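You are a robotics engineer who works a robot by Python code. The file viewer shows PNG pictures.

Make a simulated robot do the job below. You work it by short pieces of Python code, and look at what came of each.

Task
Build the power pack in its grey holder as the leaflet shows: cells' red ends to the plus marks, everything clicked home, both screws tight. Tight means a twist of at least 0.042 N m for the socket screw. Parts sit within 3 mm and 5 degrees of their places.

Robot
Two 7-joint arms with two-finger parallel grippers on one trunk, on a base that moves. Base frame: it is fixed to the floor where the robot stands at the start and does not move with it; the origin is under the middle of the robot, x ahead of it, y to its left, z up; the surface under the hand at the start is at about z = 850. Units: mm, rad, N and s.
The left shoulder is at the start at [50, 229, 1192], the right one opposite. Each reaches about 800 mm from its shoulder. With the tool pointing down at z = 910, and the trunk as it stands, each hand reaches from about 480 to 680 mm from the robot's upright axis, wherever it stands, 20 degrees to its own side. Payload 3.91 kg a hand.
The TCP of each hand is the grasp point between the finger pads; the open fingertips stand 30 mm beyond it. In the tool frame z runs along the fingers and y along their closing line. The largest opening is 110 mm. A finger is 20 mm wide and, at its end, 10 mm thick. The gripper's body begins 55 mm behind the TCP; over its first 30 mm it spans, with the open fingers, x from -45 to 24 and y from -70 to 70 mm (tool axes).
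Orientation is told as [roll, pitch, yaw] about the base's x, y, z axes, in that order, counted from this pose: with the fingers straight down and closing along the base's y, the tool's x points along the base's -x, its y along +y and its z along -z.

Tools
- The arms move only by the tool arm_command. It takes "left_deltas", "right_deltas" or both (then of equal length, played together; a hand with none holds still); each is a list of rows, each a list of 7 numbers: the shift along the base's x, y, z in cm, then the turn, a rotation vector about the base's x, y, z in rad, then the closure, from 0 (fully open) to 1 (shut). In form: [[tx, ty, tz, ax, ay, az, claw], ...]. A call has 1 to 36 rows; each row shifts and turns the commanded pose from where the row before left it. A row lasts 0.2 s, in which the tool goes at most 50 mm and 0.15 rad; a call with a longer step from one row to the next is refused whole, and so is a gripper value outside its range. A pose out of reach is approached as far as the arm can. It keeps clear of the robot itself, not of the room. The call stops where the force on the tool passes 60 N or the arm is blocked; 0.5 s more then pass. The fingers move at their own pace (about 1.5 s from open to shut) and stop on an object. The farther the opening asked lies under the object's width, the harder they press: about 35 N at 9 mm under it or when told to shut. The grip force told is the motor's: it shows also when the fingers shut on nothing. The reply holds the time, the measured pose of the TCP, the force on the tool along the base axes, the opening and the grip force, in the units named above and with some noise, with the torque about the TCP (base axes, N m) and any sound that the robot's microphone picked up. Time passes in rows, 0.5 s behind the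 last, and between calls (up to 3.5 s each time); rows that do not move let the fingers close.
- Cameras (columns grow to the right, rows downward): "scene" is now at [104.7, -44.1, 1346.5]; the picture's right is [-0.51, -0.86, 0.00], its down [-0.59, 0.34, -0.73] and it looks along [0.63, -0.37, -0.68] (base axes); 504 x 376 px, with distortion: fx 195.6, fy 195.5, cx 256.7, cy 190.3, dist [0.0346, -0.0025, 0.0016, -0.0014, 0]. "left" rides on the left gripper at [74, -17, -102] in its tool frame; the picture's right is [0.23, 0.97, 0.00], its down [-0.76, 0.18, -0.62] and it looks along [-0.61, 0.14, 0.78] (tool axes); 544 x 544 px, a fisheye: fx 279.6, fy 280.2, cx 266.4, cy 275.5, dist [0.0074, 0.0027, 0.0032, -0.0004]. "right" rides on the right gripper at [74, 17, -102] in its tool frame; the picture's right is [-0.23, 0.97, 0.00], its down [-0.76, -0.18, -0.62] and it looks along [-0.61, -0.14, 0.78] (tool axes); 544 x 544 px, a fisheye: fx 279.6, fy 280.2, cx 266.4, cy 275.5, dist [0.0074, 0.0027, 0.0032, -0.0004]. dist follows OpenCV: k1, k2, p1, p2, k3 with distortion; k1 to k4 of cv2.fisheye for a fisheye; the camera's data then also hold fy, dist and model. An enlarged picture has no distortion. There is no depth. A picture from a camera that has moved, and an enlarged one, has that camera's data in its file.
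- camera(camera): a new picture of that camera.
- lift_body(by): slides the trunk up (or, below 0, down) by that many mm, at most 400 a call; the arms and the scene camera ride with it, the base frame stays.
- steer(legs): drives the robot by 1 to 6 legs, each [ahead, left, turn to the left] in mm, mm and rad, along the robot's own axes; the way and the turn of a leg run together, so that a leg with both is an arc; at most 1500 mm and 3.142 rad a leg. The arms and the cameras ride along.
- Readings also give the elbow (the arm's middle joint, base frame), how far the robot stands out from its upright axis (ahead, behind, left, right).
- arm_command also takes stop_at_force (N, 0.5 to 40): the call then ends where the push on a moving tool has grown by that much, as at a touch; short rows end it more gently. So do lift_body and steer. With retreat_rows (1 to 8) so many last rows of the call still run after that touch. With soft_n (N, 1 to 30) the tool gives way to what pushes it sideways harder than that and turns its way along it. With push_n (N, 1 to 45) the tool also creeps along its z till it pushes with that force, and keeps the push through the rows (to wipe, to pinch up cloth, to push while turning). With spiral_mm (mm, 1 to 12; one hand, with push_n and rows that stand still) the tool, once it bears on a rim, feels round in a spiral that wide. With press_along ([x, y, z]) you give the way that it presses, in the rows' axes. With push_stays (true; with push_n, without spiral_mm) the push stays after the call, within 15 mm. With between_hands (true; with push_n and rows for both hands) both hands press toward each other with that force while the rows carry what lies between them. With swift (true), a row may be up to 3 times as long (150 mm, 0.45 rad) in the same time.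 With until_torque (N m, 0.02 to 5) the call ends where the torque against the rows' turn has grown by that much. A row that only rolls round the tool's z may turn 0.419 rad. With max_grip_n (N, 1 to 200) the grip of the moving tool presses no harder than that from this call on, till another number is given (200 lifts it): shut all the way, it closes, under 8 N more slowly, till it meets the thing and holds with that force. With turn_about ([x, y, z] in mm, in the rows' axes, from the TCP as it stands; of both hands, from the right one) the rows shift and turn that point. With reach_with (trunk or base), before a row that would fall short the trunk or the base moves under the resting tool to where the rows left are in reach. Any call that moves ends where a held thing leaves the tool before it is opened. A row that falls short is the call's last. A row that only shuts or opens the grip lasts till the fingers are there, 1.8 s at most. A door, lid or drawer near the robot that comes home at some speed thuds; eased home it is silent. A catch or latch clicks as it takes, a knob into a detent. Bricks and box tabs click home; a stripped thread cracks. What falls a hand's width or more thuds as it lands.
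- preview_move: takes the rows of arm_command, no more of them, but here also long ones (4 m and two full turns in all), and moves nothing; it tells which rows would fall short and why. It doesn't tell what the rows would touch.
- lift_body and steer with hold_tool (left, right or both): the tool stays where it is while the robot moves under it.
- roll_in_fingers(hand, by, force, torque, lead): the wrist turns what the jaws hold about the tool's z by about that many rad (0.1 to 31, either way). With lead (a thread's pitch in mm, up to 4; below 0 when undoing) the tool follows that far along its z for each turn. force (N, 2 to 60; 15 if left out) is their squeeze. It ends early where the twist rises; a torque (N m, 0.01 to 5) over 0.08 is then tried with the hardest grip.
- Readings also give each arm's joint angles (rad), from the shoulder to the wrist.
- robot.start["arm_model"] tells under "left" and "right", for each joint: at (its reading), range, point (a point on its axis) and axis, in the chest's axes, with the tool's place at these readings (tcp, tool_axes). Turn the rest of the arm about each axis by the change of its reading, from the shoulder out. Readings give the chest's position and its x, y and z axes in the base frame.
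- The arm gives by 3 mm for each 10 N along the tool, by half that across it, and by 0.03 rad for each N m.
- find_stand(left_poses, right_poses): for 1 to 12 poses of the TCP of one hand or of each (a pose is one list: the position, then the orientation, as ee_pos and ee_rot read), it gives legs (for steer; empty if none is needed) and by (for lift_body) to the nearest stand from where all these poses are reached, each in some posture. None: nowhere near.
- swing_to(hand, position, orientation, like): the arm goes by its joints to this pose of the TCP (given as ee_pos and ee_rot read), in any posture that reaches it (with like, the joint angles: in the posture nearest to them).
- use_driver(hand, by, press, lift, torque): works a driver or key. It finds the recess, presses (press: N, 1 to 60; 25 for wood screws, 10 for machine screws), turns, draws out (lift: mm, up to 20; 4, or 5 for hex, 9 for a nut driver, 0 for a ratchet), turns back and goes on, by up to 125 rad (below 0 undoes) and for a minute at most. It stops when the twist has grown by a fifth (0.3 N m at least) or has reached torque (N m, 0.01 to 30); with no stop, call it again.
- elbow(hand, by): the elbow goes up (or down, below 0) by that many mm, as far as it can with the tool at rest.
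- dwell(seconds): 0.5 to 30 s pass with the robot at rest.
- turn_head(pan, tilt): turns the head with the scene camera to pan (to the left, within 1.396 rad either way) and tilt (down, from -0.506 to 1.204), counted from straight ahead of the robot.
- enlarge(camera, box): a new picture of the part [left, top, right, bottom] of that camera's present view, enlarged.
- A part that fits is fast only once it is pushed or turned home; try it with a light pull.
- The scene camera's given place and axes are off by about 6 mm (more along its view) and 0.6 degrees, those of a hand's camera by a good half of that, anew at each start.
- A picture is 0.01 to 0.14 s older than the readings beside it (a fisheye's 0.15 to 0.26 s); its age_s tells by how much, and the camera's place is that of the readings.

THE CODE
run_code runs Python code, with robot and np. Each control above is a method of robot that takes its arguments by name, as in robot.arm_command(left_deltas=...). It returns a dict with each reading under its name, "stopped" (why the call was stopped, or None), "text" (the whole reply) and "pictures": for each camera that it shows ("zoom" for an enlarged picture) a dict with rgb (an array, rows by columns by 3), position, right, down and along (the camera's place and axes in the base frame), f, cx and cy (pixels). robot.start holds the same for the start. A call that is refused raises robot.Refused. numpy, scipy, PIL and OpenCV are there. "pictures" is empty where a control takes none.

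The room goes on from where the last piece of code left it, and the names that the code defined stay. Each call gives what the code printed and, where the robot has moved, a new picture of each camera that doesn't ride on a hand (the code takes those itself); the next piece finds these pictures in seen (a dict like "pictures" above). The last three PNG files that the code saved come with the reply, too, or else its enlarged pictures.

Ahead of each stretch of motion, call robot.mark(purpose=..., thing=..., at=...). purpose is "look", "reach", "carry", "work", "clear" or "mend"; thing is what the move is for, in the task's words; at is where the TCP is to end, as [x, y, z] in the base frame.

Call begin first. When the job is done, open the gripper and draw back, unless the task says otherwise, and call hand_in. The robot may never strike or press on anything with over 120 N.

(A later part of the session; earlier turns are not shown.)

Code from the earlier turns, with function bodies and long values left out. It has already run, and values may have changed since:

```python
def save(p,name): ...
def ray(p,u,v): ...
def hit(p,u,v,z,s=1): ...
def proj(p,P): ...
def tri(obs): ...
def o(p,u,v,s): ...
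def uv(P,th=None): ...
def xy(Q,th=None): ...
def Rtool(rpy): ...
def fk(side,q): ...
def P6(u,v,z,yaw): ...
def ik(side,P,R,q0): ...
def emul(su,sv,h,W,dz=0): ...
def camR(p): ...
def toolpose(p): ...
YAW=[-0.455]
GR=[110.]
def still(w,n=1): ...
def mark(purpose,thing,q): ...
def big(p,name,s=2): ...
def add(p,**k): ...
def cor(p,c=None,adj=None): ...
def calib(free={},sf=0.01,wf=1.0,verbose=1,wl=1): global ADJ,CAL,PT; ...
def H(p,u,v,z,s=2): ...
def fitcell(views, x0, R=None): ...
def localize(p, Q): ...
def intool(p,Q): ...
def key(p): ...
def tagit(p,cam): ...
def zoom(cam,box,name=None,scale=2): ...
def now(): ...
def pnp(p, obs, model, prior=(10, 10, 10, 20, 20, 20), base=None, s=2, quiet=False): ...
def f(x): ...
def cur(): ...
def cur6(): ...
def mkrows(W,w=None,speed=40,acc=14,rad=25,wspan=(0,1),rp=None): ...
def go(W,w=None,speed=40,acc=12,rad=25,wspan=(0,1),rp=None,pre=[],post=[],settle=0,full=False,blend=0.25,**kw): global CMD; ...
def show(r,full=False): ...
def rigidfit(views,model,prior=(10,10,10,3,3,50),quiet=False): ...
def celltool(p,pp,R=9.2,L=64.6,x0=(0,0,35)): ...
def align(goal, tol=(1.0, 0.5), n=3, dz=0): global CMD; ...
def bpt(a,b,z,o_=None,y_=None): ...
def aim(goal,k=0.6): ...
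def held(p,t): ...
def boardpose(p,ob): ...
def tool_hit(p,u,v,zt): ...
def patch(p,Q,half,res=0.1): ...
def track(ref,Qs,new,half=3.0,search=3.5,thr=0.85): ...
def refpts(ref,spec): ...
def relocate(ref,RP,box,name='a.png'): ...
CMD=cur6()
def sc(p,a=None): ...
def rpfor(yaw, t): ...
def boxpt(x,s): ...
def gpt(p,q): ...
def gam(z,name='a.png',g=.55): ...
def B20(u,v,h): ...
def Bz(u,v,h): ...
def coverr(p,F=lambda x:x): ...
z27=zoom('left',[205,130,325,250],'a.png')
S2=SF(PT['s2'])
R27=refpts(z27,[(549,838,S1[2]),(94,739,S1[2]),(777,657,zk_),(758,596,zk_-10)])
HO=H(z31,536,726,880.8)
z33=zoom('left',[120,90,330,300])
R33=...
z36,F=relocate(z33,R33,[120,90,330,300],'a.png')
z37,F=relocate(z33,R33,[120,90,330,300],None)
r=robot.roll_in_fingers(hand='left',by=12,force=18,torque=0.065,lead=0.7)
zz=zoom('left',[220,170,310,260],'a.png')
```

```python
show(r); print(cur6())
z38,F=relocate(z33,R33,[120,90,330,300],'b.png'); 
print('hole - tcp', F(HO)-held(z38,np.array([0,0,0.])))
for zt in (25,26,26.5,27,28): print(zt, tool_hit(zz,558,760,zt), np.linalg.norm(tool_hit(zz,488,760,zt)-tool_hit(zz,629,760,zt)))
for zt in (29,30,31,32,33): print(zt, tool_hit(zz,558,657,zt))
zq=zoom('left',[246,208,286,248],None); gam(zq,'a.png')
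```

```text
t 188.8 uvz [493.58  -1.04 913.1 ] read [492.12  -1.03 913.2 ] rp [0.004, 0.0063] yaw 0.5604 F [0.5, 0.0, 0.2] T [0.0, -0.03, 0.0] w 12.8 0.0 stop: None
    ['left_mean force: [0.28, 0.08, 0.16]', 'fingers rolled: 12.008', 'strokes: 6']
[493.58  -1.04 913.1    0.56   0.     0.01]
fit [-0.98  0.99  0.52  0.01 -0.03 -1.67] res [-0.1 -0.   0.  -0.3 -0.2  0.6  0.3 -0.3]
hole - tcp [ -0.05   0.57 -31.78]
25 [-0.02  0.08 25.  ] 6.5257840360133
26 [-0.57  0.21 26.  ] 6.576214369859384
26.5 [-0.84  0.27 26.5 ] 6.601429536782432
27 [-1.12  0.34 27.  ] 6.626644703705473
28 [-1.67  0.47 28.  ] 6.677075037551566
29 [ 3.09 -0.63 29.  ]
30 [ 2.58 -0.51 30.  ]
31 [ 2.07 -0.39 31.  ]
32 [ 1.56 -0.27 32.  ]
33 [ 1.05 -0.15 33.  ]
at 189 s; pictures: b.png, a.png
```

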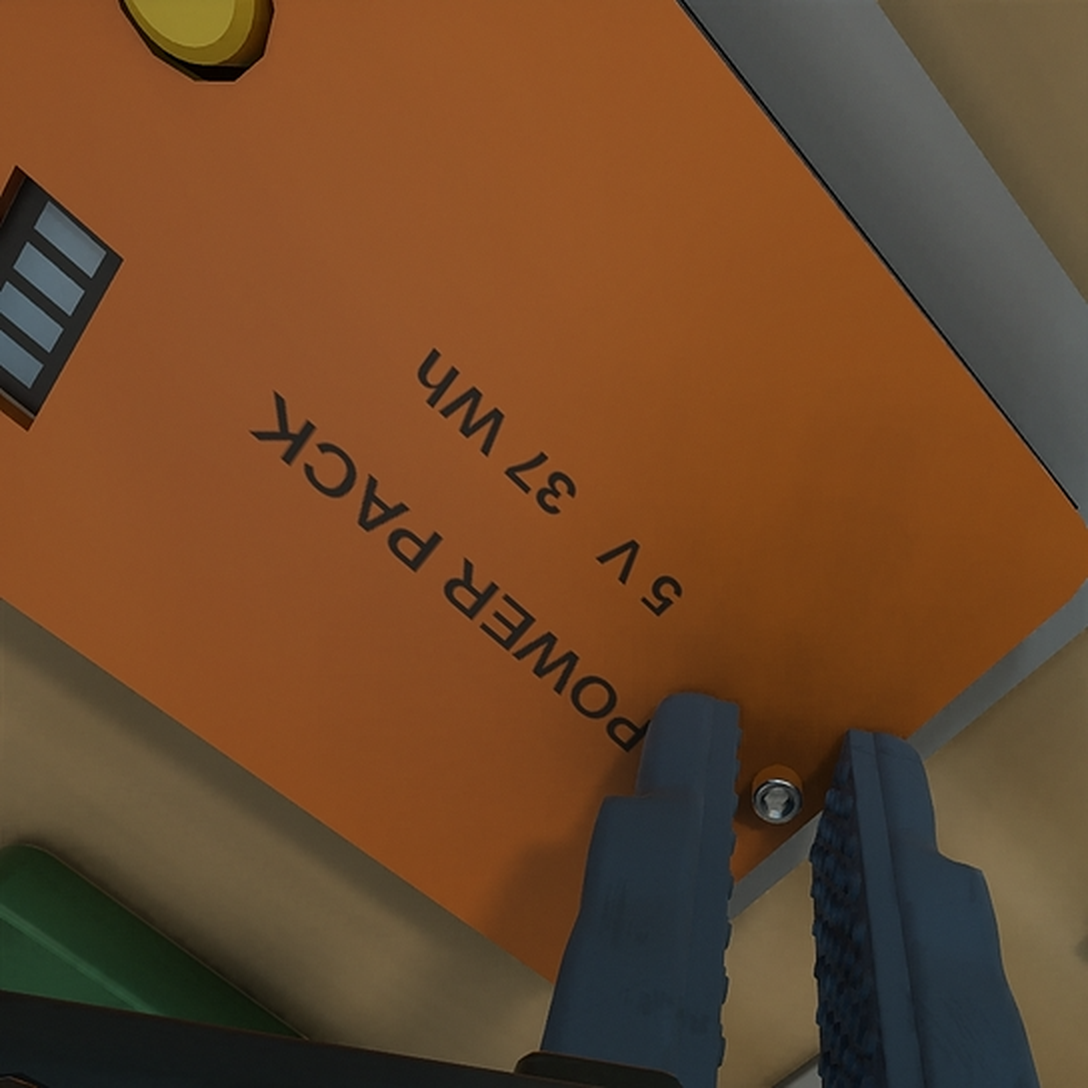

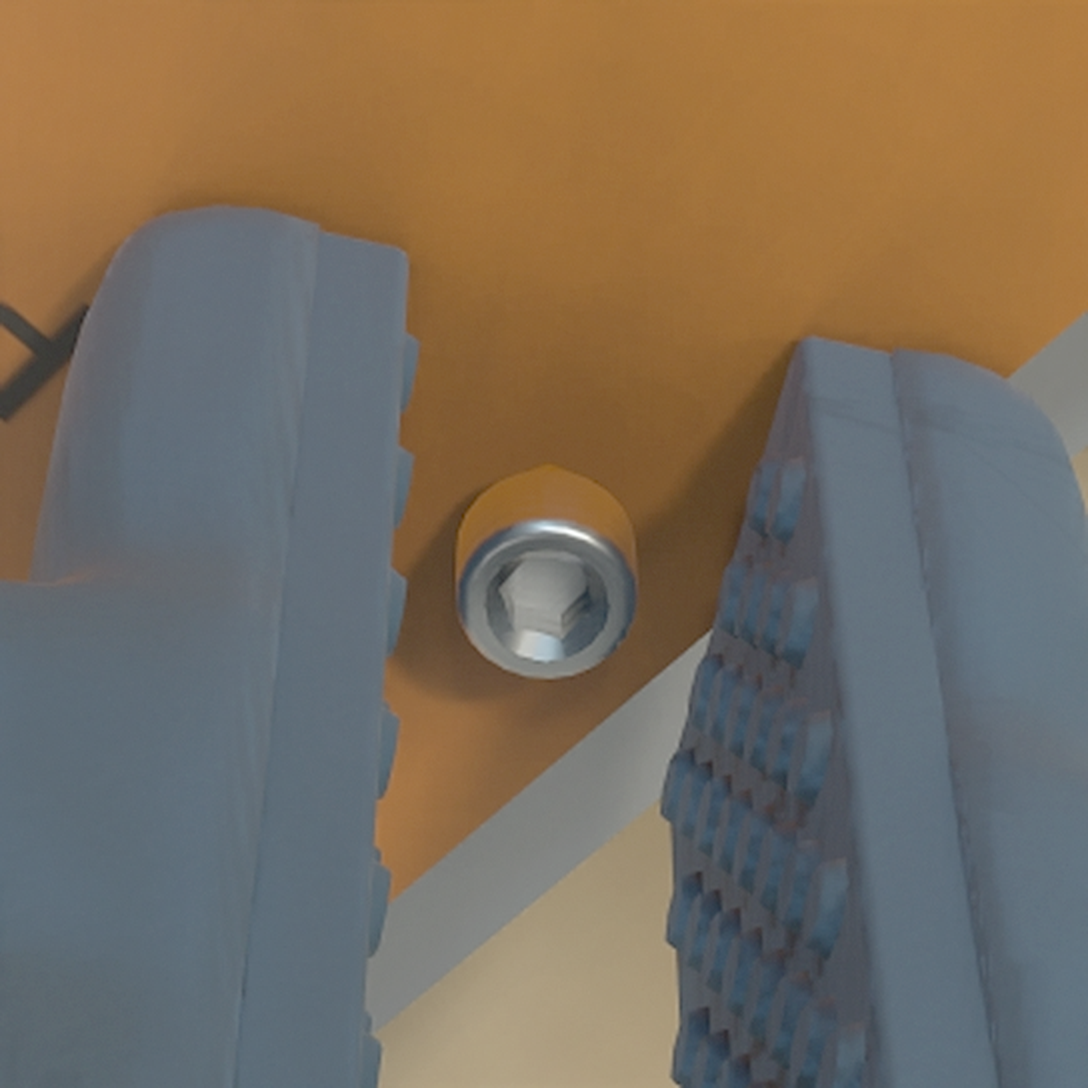

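```python
mark('work','first screw',[CMD[0],CMD[1],912])
r=robot.roll_in_fingers(hand='left',by=26,force=22,torque=0.07,lead=0.3); show(r,True)
print([l for l in r['text'].split('\n') if not l.startswith(('left_','right_','chest','trunk','stands','head','robot'))])
zz=zoom('left',[220,170,310,260],'a.png')
z39,F=relocate(z33,R33,[120,90,330,300],'b.png'); 
print('hole - tcp', F(HO)-held(z39,np.array([0,0,0.])))
```

```text
t 249.8 uvz [493.34  -0.96 913.17] read [491.7   -1.32 913.1 ] rp [-0.0005, -0.0078] yaw -1.4792 F [1.0, 0.0, -0.2] T [0.01, 0.0, -0.04] w 12.6 0.0 stop: None
    ['left_mean force: [-0.32, 0.1, -0.39]', 'fingers rolled: 17.575', 'strokes: 13']
    q [1.246, 2.084, -1.833, 1.314, 1.901, -1.098, -1.894] elbow [ 253.64 -124.19 1233.7 ] chest [-149.5, -607.2, 1196.3]
['time_s: 249.8', 'fingers rolled: 17.575', 'strokes: 13']
fit [-1.28 -0.44  0.2  -0.03  0.   -2.82] res [-0.2  0.4 -0.1 -0.1  0.3 -0.3]
hole - tcp [ -0.09  -0.92 -32.17]
at 250 s; pictures: scene, a.png, b.png
```

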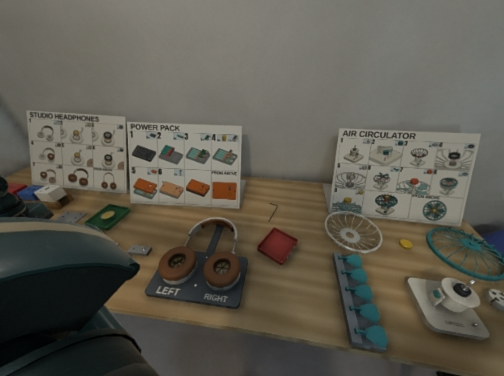

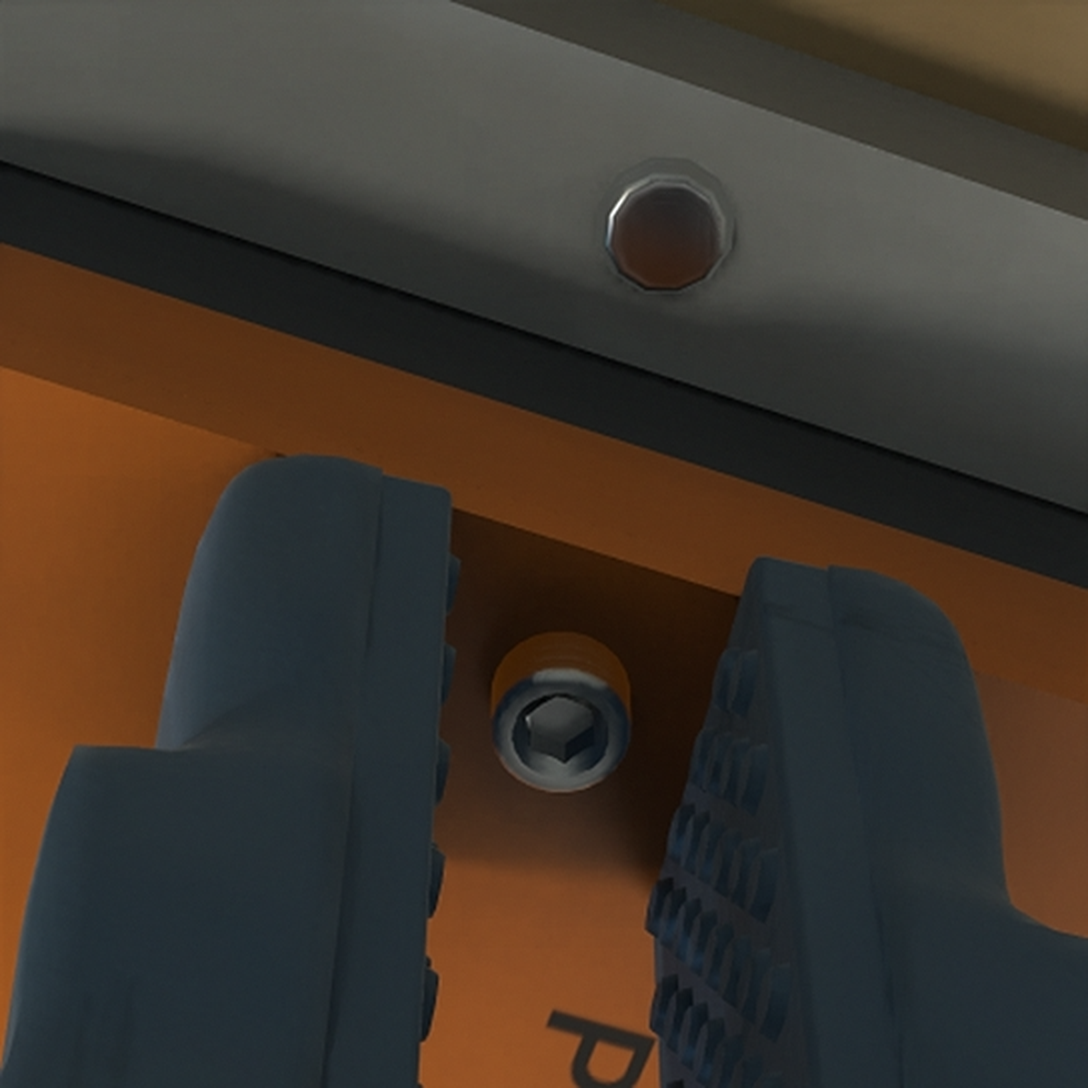

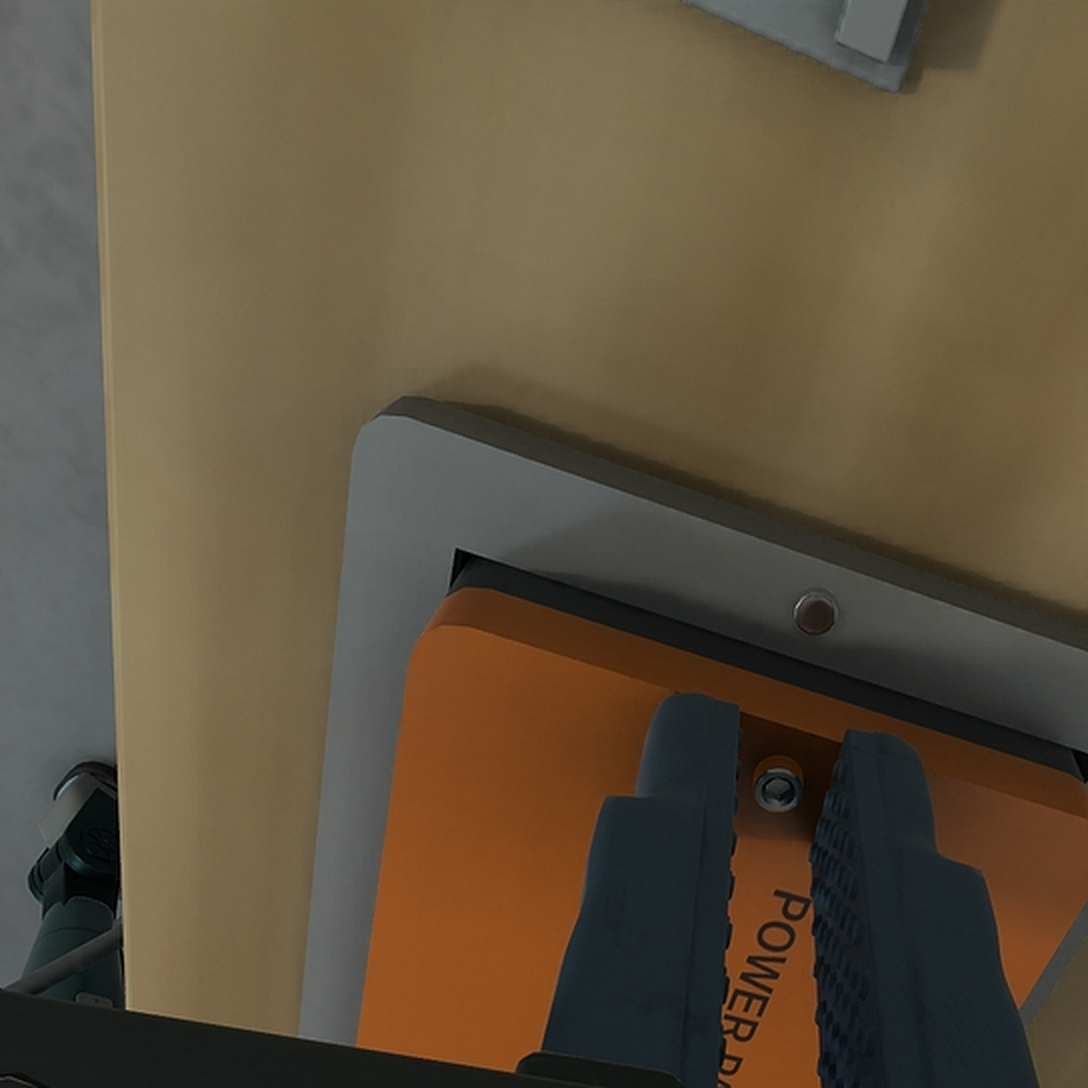

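```python
print(r['text']); print(r['stopped']); print([k for k in r.keys()])
for zt in (27,28,28.5): print(zt, tool_hit(zz,561,730,zt))
for zt in (31,32,32.5): print(zt, tool_hit(zz,561,631,zt))
zq=zoom('left',[246,206,286,246],None); gam(zq,'a.png')
```

```text
time_s: 249.8
left_ee_pos: [451.6, -194.5, 913.1]
left_ee_rot: [0.0, -0.004, -1.882]
left_ft_force: [1.0, 0.0, -0.2]
left_mean force: [-0.32, 0.1, -0.39]
left_wrist_torque: [0.01, 0.0, -0.04]
left_grip_width: 12.6
left_grasp_force: 0.0
left_joint angles: [1.246, 2.084, -1.833, 1.314, 1.901, -1.098, -1.894]
left_elbow: [184.4, -213.9, 1233.7]
right_ee_pos: [-477.1, -1103.2, 1093.5]
right_ee_rot: [0.001, -0.001, -0.861]
right_ft_force: [-0.5, 0.3, 0.2]
right_mean force: [0.06, 0.26, 0.31]
right_wrist_torque: [-0.02, 0.0, 0.01]
right_grip_width: 110.1
right_grasp_force: 0.1
right_joint angles: [1.534, 0.318, 1.269, 1.97, 1.478, 1.873, 0.845]
right_elbow: [-193.4, -1087.0, 1192.7]
trunk travel left (down, up): [-416.0, 87.0]
robot x, y, heading: [-148.4, -608.0, -0.864]
stands out: [405.0, 295.0, 805.0, 641.0]
chest position: [-149.5, -607.2, 1196.3]
chest axes: [[0.6514, -0.7588, 0.0], [0.7588, 0.6514, 0.0], [0.0, 0.0, 1.0]]
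head pan, tilt: [0.6, 0.648]
fingers rolled: 17.575
strokes: 13
None
['stopped', 'text', 'time_s', 'left_ee_pos', 'left_ee_rot', 'left_ft_force', 'left_mean force', 'left_wrist_torque', 'left_grip_width', 'left_grasp_force', 'left_joint angles', 'left_elbow', 'right_ee_pos', 'right_ee_rot', 'right_ft_force', 'right_mean force', 'right_wrist_torque', 'right_grip_width', 'right_grasp_force', 'right_joint angles', 'right_elbow', 'trunk travel left (down, up)', 'robot x, y, heading', 'stands out', 'chest position', 'chest axes', 'head pan, tilt', 'fingers rolled', 'strokes', 'pictures']
27 [ 0.46  0.12 27.  ]
28 [-0.08  0.24 28.  ]
28.5 [-0.35  0.31 28.5 ]
31 [ 3.43 -0.56 31.  ]
32 [ 2.93 -0.44 32.  ]
32.5 [ 2.68 -0.38 32.5 ]
at 250 s; pictures: a.png
```

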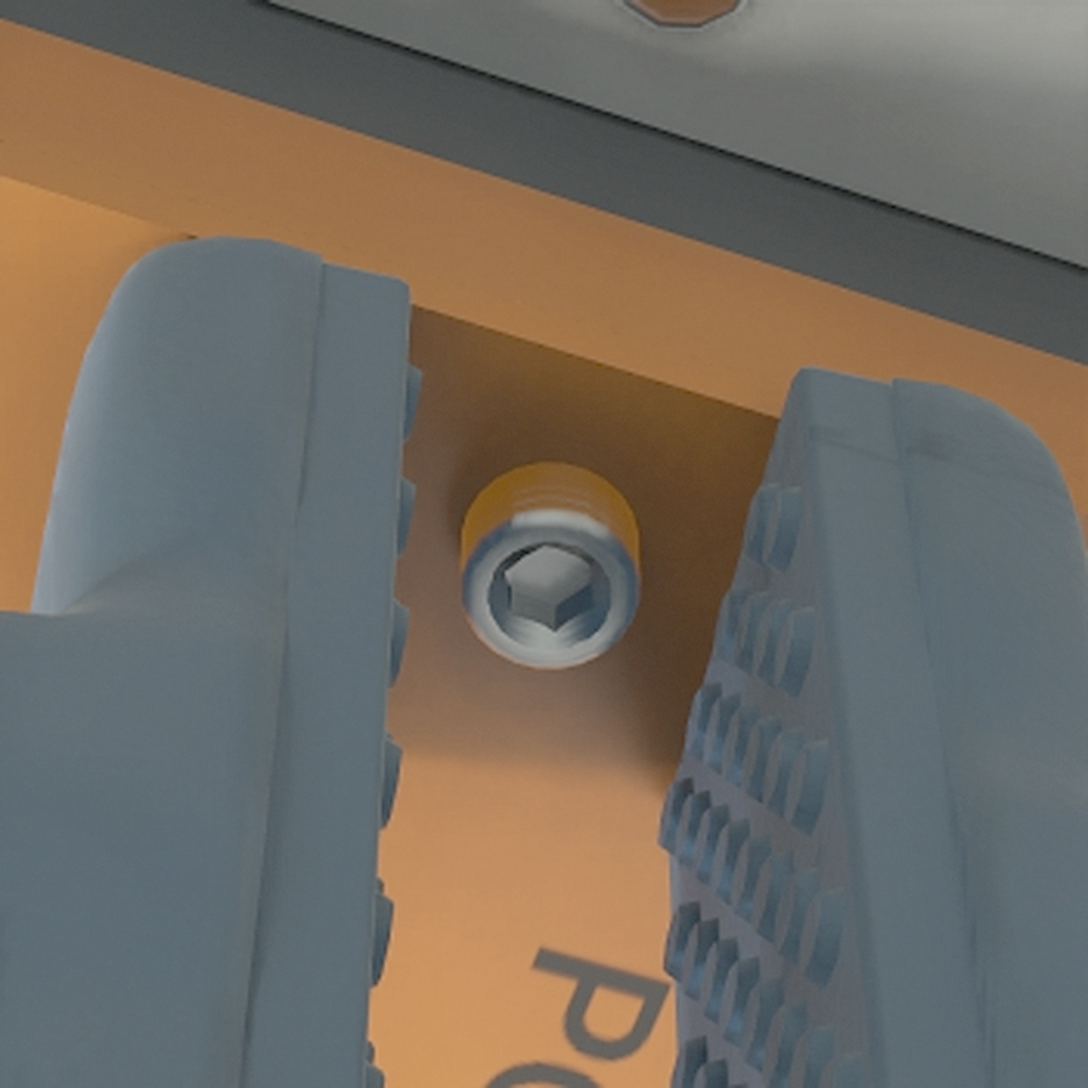

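```python
mark('work','first screw',[CMD[0],CMD[1],912])
r=robot.arm_command(left_deltas=[[0,0,-0.09,0,0,0,1-12.6/110]]); show(r)
r=robot.roll_in_fingers(hand='left',by=10,force=22,torque=0.07,lead=0.3); show(r,True)
print(r['stopped'],[l for l in r['text'].split('\n') if not l.startswith(('left_','right_','chest','trunk','stands','head','robot'))])
zz=zoom('left',[220,170,310,260],'a.png')
z39,F=relocate(z33,R33,[120,90,330,300],'b.png'); 
print('hole - tcp', F(HO)-held(z39,np.array([0,0,0.])))
```

```text
t 250.5 uvz [493.18  -0.96 913.12] read [493.8  -1.4 913.9] rp [-0.0, -0.007] yaw -1.4781 F [0.0, -0.6, 2.3] T [-0.02, 0.05, 0.02] w 12.9 0.5 stop: None
t 306.9 uvz [493.97   0.62 913.35] read [493.59  -0.4  913.3 ] rp [-0.0089, -0.0067] yaw 0.9531 F [0.6, 0.6, 0.1] T [-0.01, -0.01, -0.02] w 12.4 0.1 stop: None
    ['left_mean force: [0.03, 0.14, 0.2]', 'fingers rolled: 10.001', 'strokes: 12']
    q [0.96, 2.056, -1.768, 1.316, 2.122, -0.955, 0.464] elbow [ 277.7  -133.16 1265.7 ] chest [-149.5, -607.1, 1196.3]
None ['time_s: 306.9', 'fingers rolled: 10.001', 'strokes: 12']
fit [-0.99  1.75  0.66  0.03 -0.02 -6.19] res [-0.3  0.1 -0.  -0.5  0.5 -0.1 -0.1  0.1 -0.   0.2]
hole - tcp [ -0.32  -0.32 -31.89]
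at 307 s; pictures: scene, a.png, b.png
```

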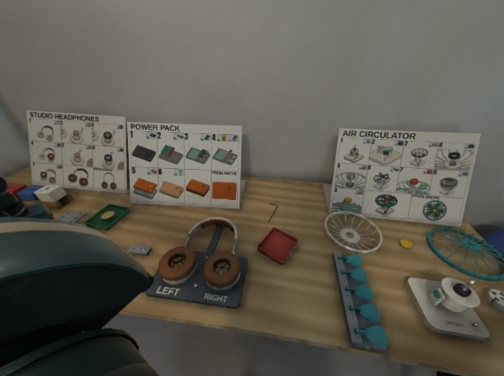

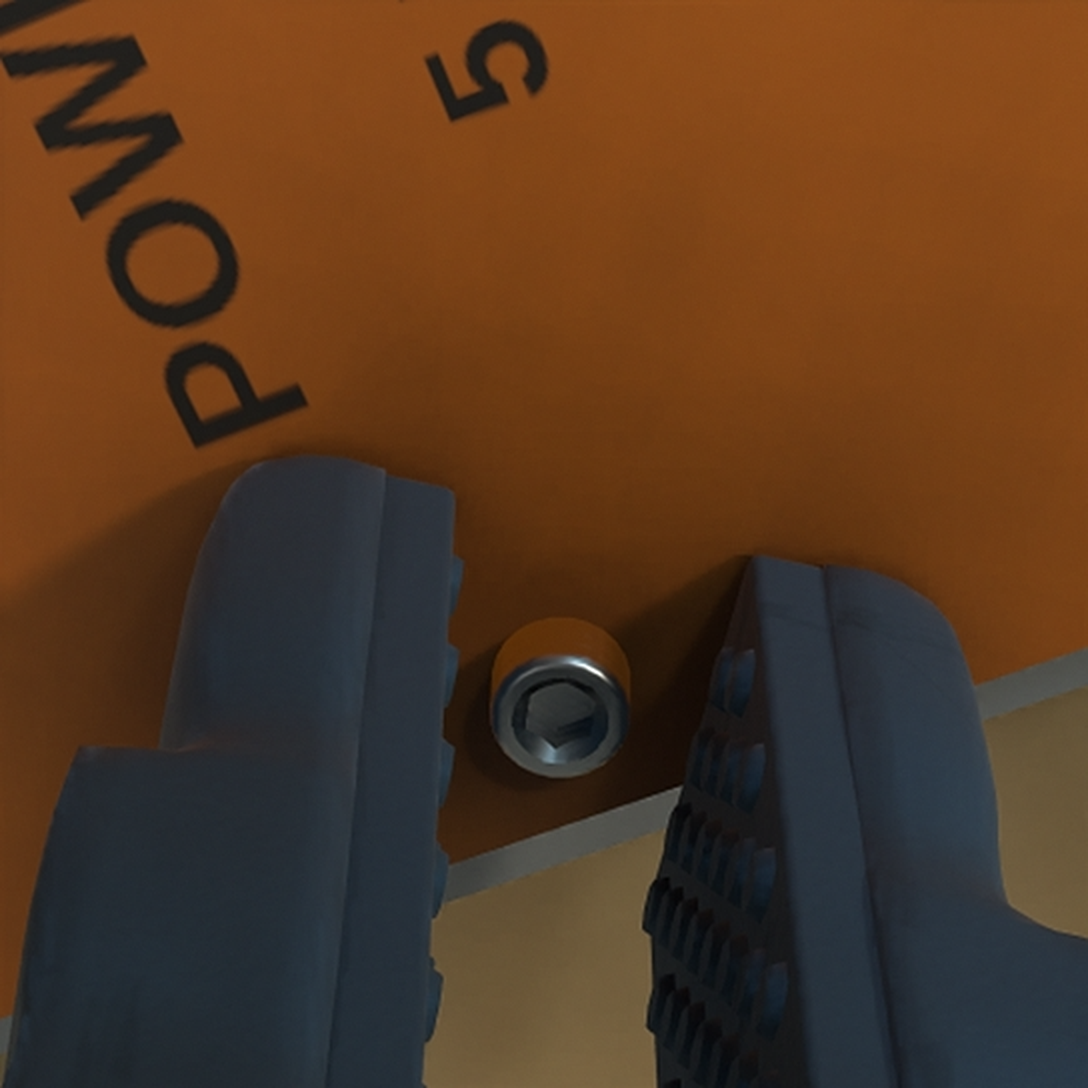

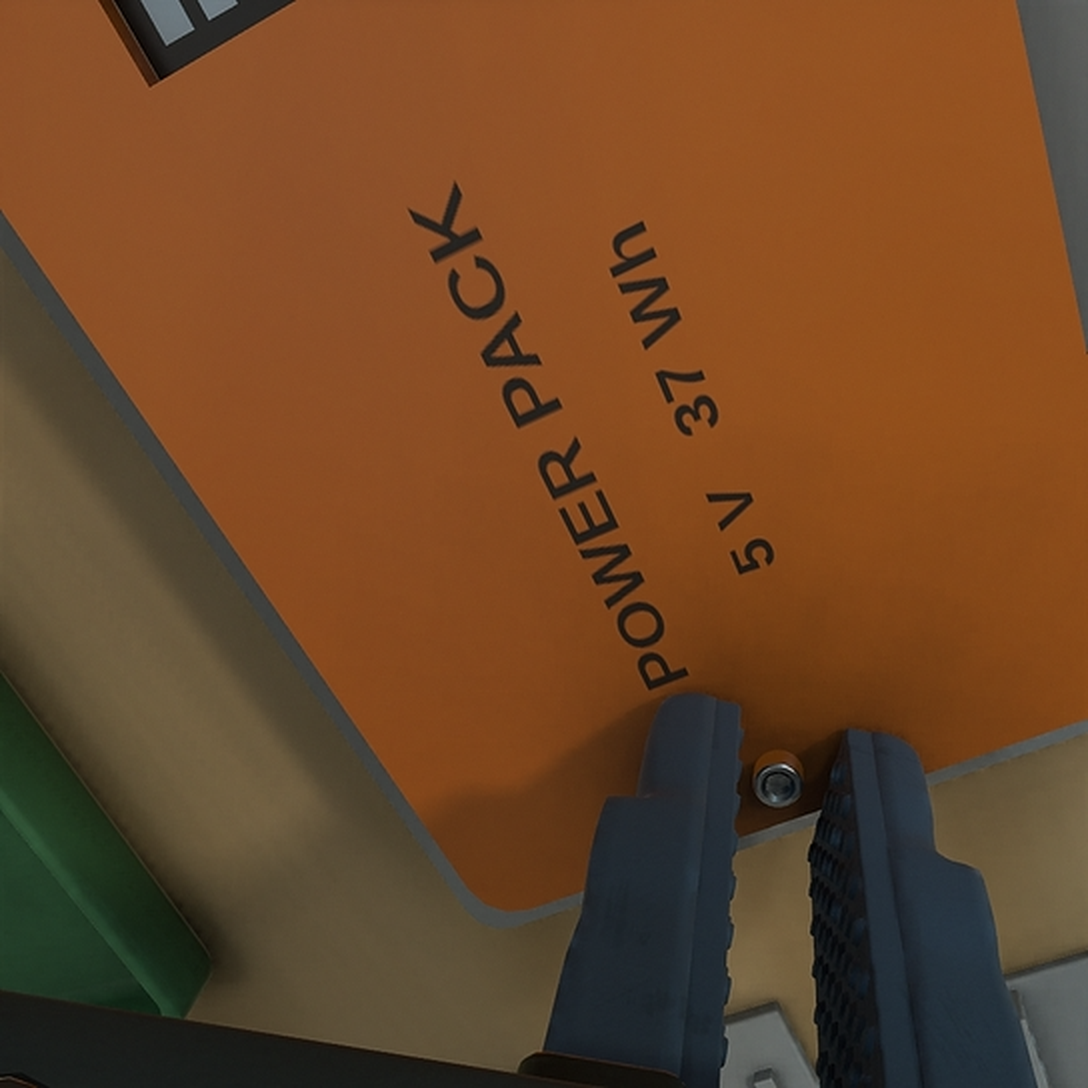

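```python
rc=robot.camera(camera='left'); print([k for k in rc.keys()]); print(rc['text'][:600])
def Tmean(n=20):
    T=[];Fm=[]
    for i in range(n):
        q=robot.dwell(seconds=0.5); T.append(q['left_wrist_torque']); Fm.append(q['left_mean force'])
    T=np.array(T);Fm=np.array(Fm)
    print('t',q['time_s'],'Tz',T[:,2].tolist()); print('T mean',np.round(T.mean(0)*1000), 'sd',np.round(T.std(0)*1000),'F',Fm.mean(0))
    return T
h=F(HO)
for dz in (3,3.5,4,5): print(dz, H(zz,560,716,h[2]+dz)-h)
zq=zoom('left',[246,206,286,246],None); gam(zq,'a.png')
```

```text
['stopped', 'text', 'taken', 'pictures']
taken
3 [0.43 0.28 3.  ]
3.5 [0.32 0.03 3.5 ]
4 [ 0.21 -0.23  4.  ]
5 [-0.01 -0.73  5.  ]
at 307 s; pictures: a.png
```

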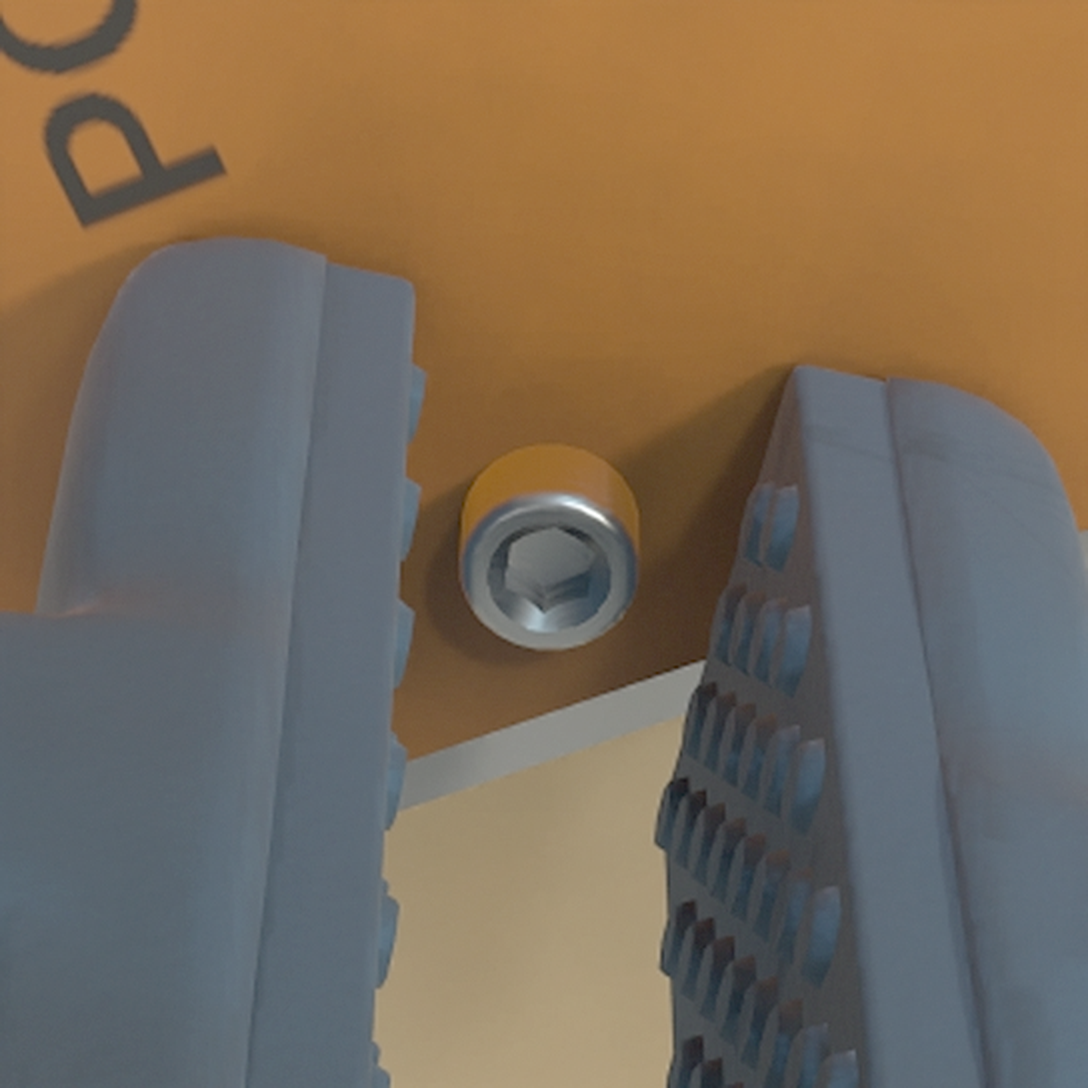

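```python
T0=Tmean(8)
mark('work','first screw',[CMD[0],CMD[1],913.6])
r=robot.arm_command(left_deltas=[[0,0,0.04,0,0,0,1-12.4/110],[0,0,0,0,0,0,1.0],[0,0,0,0,0,0,1.0],[0,0,0,0,0,0,1.0]],max_grip_n=200); show(r)
zq=zoom('left',[246,206,286,246],None); gam(zq,'a.png')
r=robot.arm_command(left_deltas=[[0,0,0,0,0,-0.06,1.0]]*15,until_torque=0.07); show(r)
T1=Tmean(8)
zq=zoom('left',[246,206,286,246],None); gam(zq,'b.png')
```

```text
t 311.1 Tz [0.0, -0.03, -0.01, 0.03, 0.02, -0.02, -0.02, -0.02]
T mean [ 2. -2. -6.] sd [20. 22. 20.] F [0.09 0.11 0.03]
t 312.1 uvz [493.98   0.53 913.34] read [493.73  -0.45 913.3 ] rp [-0.0089, -0.0066] yaw 0.9535 F [0.9, -0.8, 0.8] T [0.01, -0.01, 0.0] w 5.2 35.1 stop: None
    ['left_mean force: [0.09, -0.46, 0.31]']
t 313.0 uvz [494.84   0.03 913.72] read [493.76  -0.55 913.3 ] rp [-0.0091, -0.005] yaw 0.9161 F [-0.5, 0.5, -1.1] T [0.03, 0.03, -0.02] w 5.2 35.0 stop: stopped in row 3 (left hand): the torque grew by the amount asked
t 317.1 Tz [0.0, 0.02, -0.01, 0.03, 0.02, 0.04, 0.03, 0.0]
T mean [10. -6. 16.] sd [20.  7. 17.] F [-0.07 -0.05  0.33]
at 317 s; pictures: scene, a.png, b.png
```

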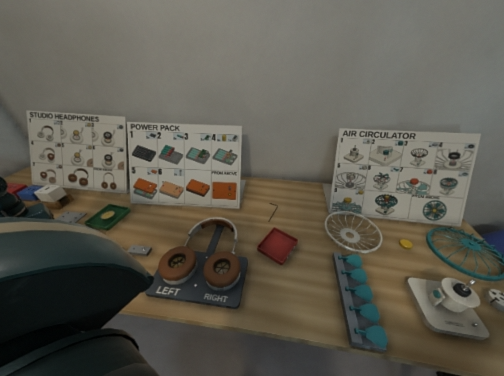

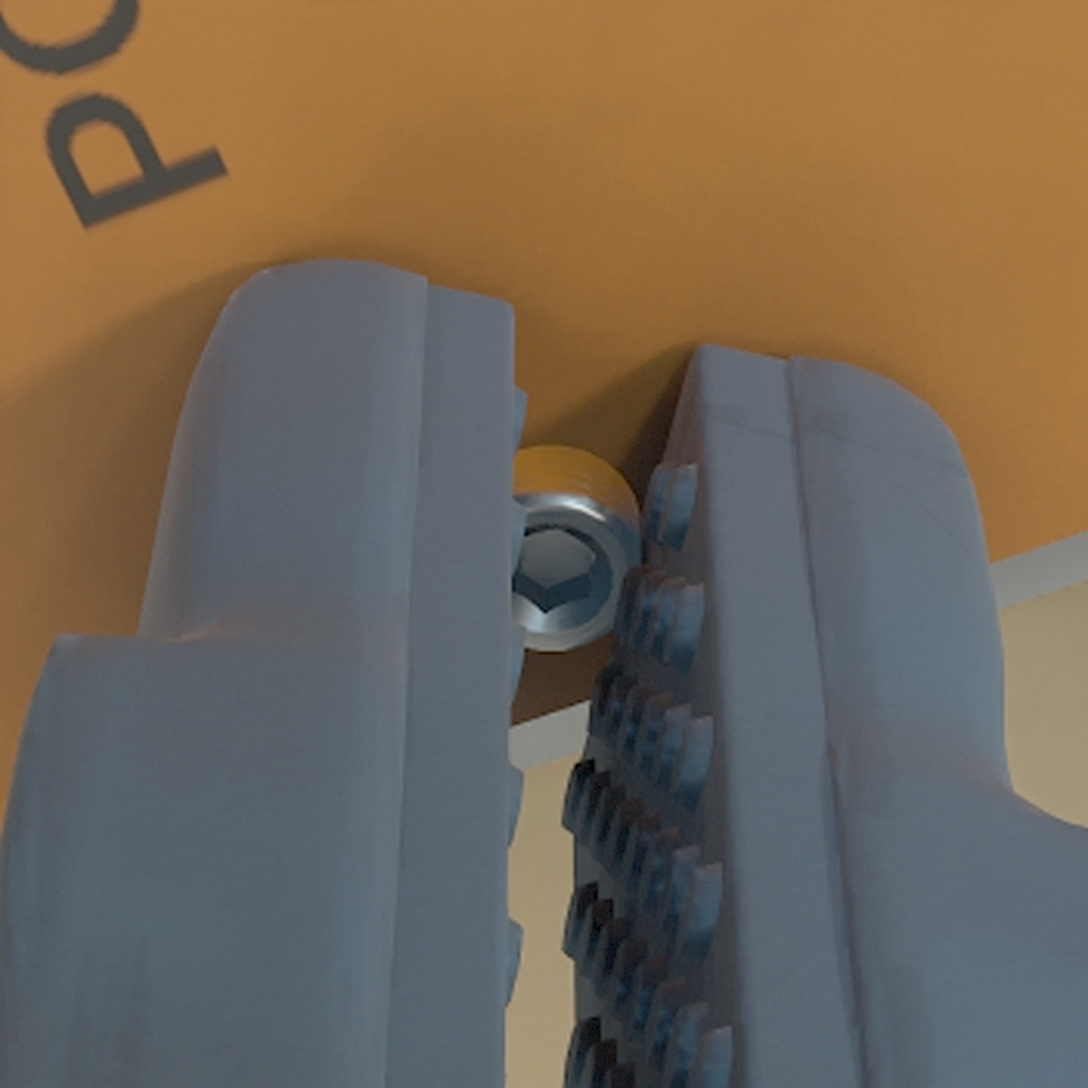

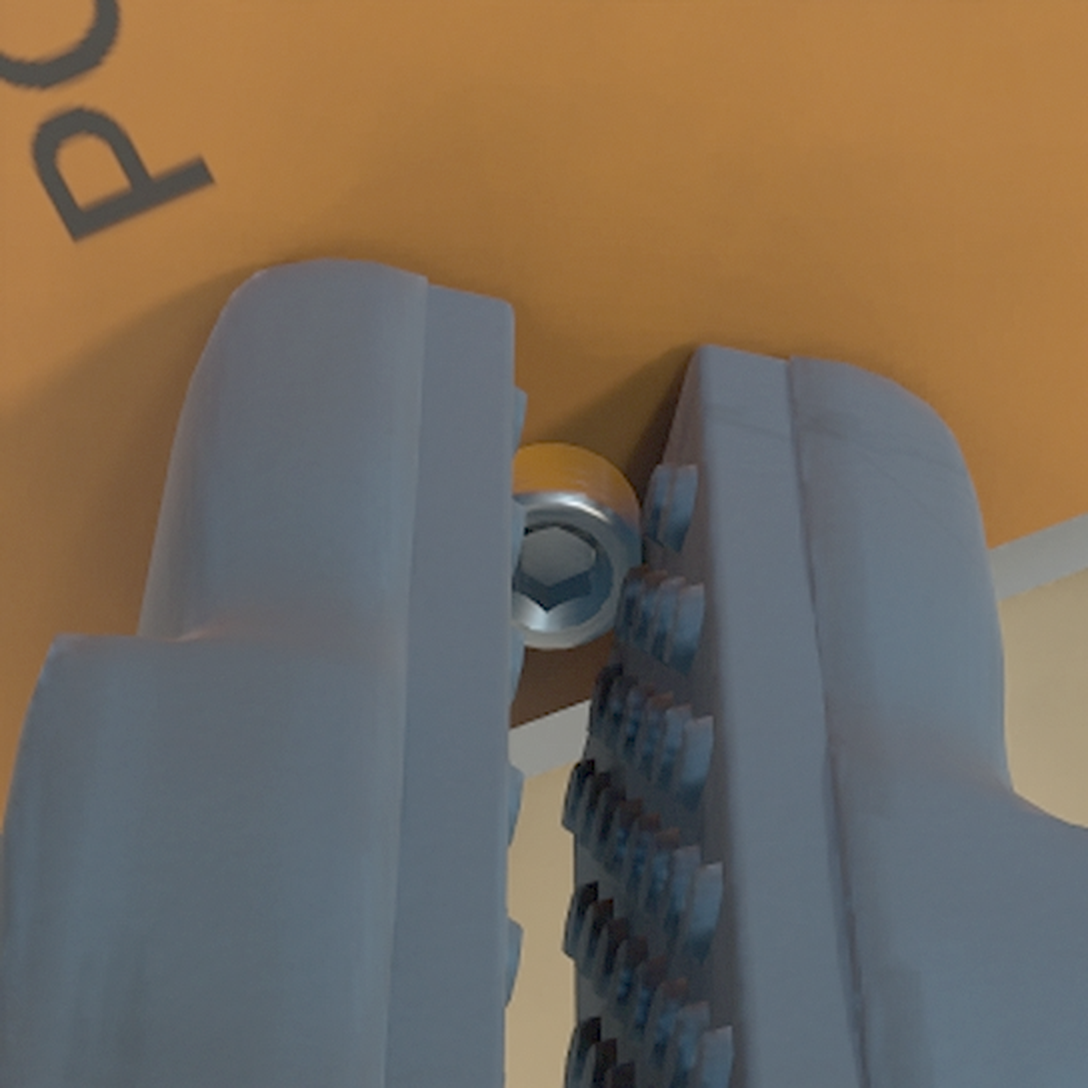

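```python
r=robot.arm_command(left_deltas=[[0,0,0,0,0,-0.02,1.0]]*4); show(r)
T1=Tmean(10)
zq=zoom('left',[246,206,286,246],None); gam(zq,'b.png')
```

```text
t 318.1 uvz [495.06  -0.05 913.59] read [493.9  -0.6 913.3] rp [-0.0097, -0.0075] yaw 0.8394 F [0.1, -0.3, -0.1] T [0.0, 0.02, 0.09] w 5.4 35.1 stop: None
t 323.2 Tz [0.05, 0.04, 0.07, 0.01, 0.06, 0.01, 0.04, 0.04, 0.02, 0.0]
T mean [-0.  1. 34.] sd [23. 24. 22.] F [ 0.3  -0.01  0.03]
at 323 s; pictures: scene, b.png
```

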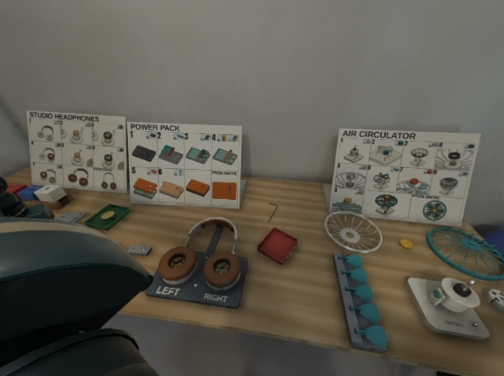

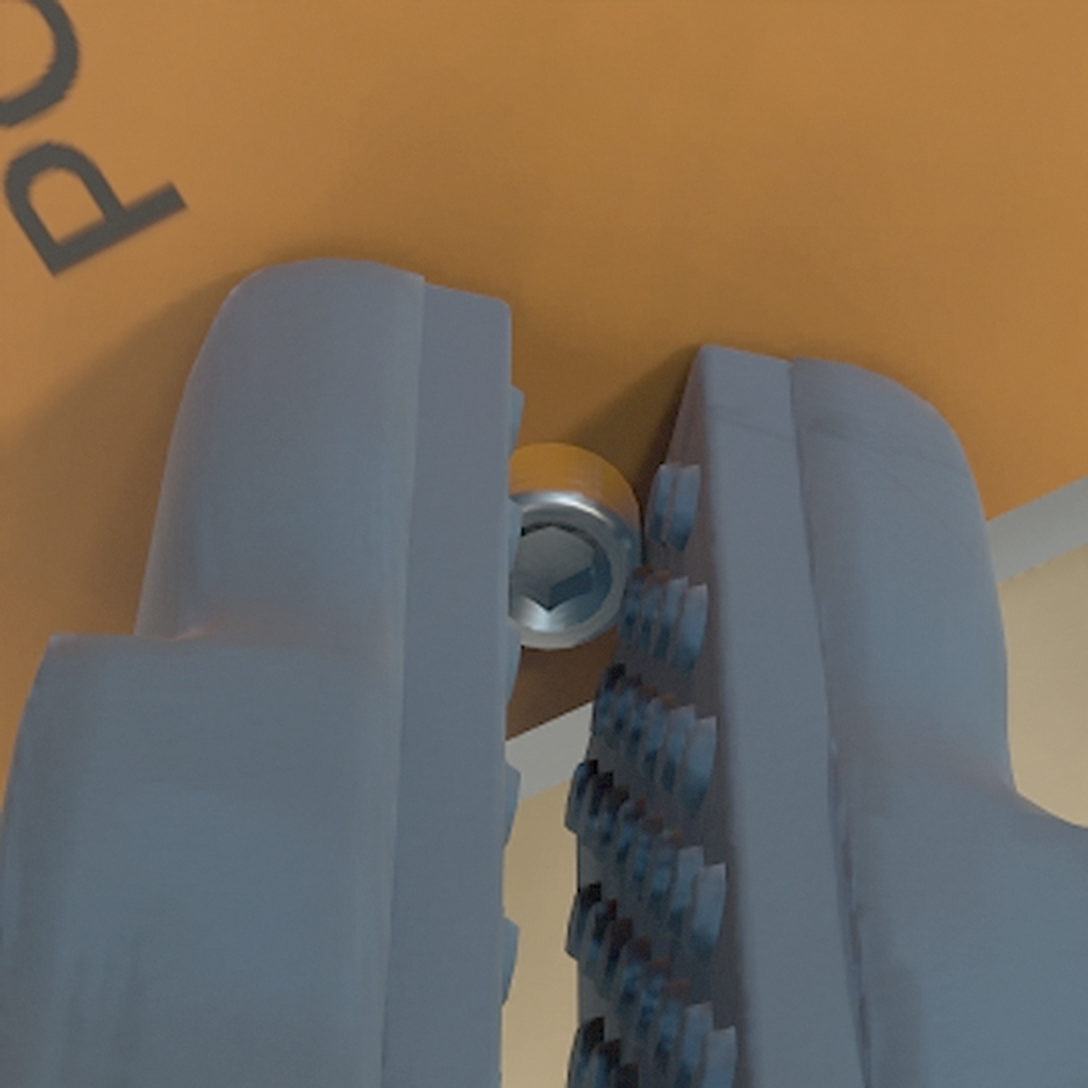

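```python
CMD[:]=[493.9,-0.6,913.5,0.8394,-0.0097,-0.007]; YAW[0]=0.8394; GR[0]=0
mark('clear','first screw',[494,-0.6,930])
r=still(18,1)
mark('reach','second screw',[S2[0],S2[1],912])
r=go([(494,-0.6,945,0.8394),(S2[0],S2[1],945,0),(S2[0],S2[1],912,0)],w=18,rp=(0,0),settle=3,full=True)
print(CMD,cur6())
z40=zoom('left',[180,130,350,300],'a.png')
```

```text
t 325.8 uvz [ 541.45 -240.43  910.72] read [ 541.65 -239.24  912.8 ] rp [-0.0, 0.0024] yaw 0.0007 F [-0.4, -0.9, -0.2] T [0.01, 0.02, -0.02] w 18.4 0.1 stop: None
    ['left_mean force: [-0.09, -0.14, -0.29]', "left joints allow a turn about the tool's z of: [3.491, -2.443]"]
    q [0.764, 1.967, -1.358, 1.99, 1.632, -0.962, 0.496] elbow [ 319.01 -143.55 1272.9 ] chest [-149.5, -607.2, 1196.3]
    err [-1.07  0.26 -1.28] [ 0.7  -0.01  2.39]
[ 542.26 -240.62  911.68    0.     -0.      0.  ] [ 541.45 -240.43  910.72    0.     -0.      0.  ]
at 326 s; pictures: scene, a.png
```

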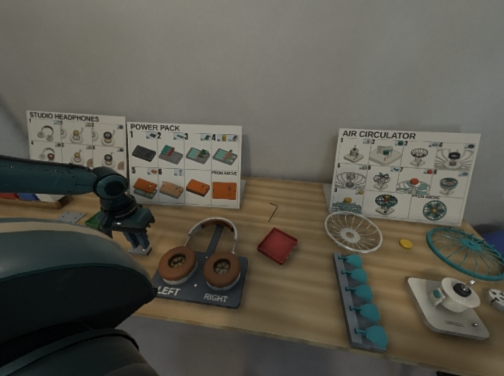

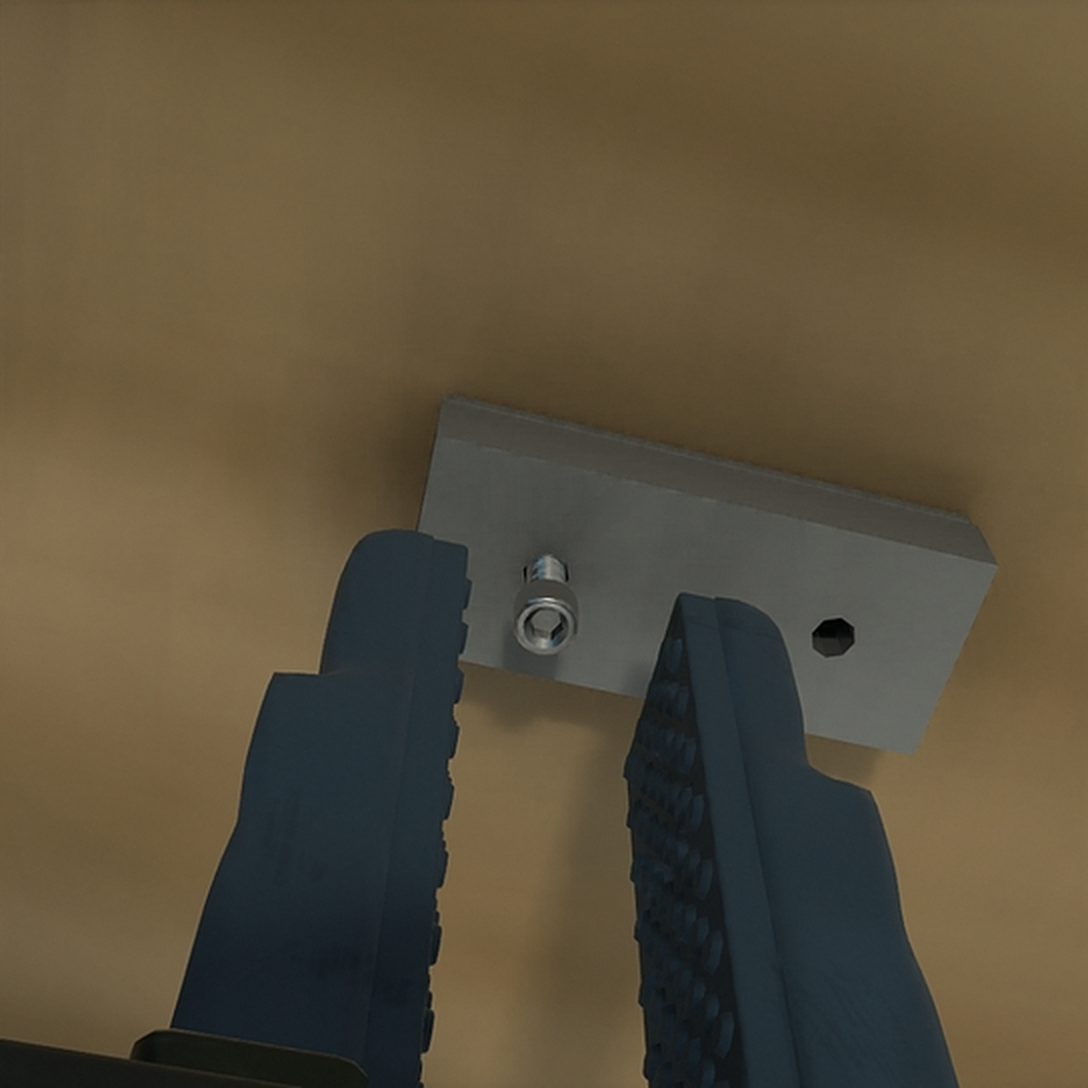

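```python
z41,F=relocate(z27,R27,[180,130,350,300],None)
tcp=held(z41,np.array([0,0,0.]))
print('S2 - tcp',F(S2)-tcp)
for zt in (37,38,39,40,41): print(zt, tool_hit(z40,546,626,zt))
# block scale check: hole spacing
for zt in (48,50,52): print(zt, tool_hit(z40,546,574,zt), tool_hit(z40,833,637,zt), np.linalg.norm(tool_hit(z40,437,436,zt)-tool_hit(z40,997,566,zt)))
print(R27, S2)
```

```text
fit [-0.06 -0.63  0.14 -0.02  0.08 -0.57] res [-0.  -3.8  0.   7.3]
S2 - tcp [  0.99  -0.89 -37.58]
37 [ 0.02 -0.53 37.  ]
38 [-0.48 -0.42 38.  ]
39 [-0.98 -0.31 39.  ]
40 [-1.48 -0.19 40.  ]
41 [-1.99 -0.08 41.  ]
48 [ 0.34 -0.62 48.  ] [ 0.12 31.02 48.  ] 59.30393920373431
50 [-0.59 -0.42 50.  ] [-0.81 31.64 50.  ] 60.0821961140616
52 [-1.52 -0.21 52.  ] [-1.74 32.26 52.  ] 60.86045302438889
{0: array([ 542.81, -208.59,  872.99]), 1: array([ 542.56, -240.67,  872.99]), 2: array([ 530.74, -194.4 ,  861.43]), 3: array([ 530.21, -195.22,  851.43])} [ 542.53 -240.69  873.  ]
at 326 s; pictures: 585_zoom.png
```

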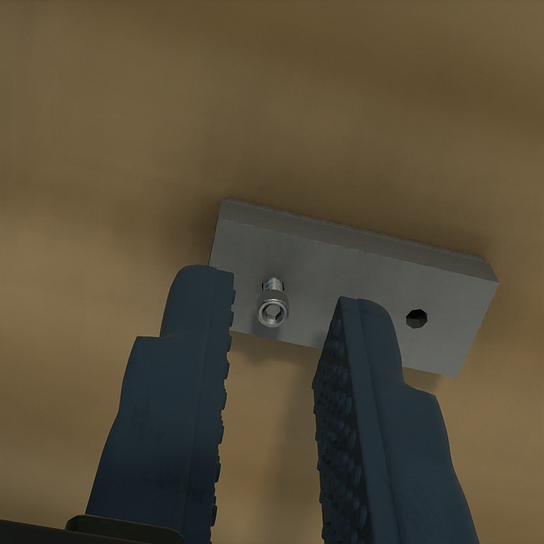

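```python
c=CMD[:4].copy()
mark('reach','second screw',[c[0]+0.45,c[1]-0.6,c[2]-11.4])
r=go([c+[0.45,-0.6,-11.4,0]],blend=0,speed=12,settle=3)
z42=zoom('left',[180,130,350,300],'a.png')
```

```text
t 326.7 uvz [ 543.32 -241.01  900.61] read [ 543.45 -240.64  900.8 ] rp [0.0001, 0.0025] yaw 0.001 F [-0.1, 0.3, 0.6] T [0.0, 0.01, -0.01] w 18.4 0.0 stop: None
    ['left_mean force: [0.21, -0.14, -0.44]']
    err [0.62 0.22 0.33] [0.8  0.09 1.93]
at 327 s; pictures: scene, a.png
```

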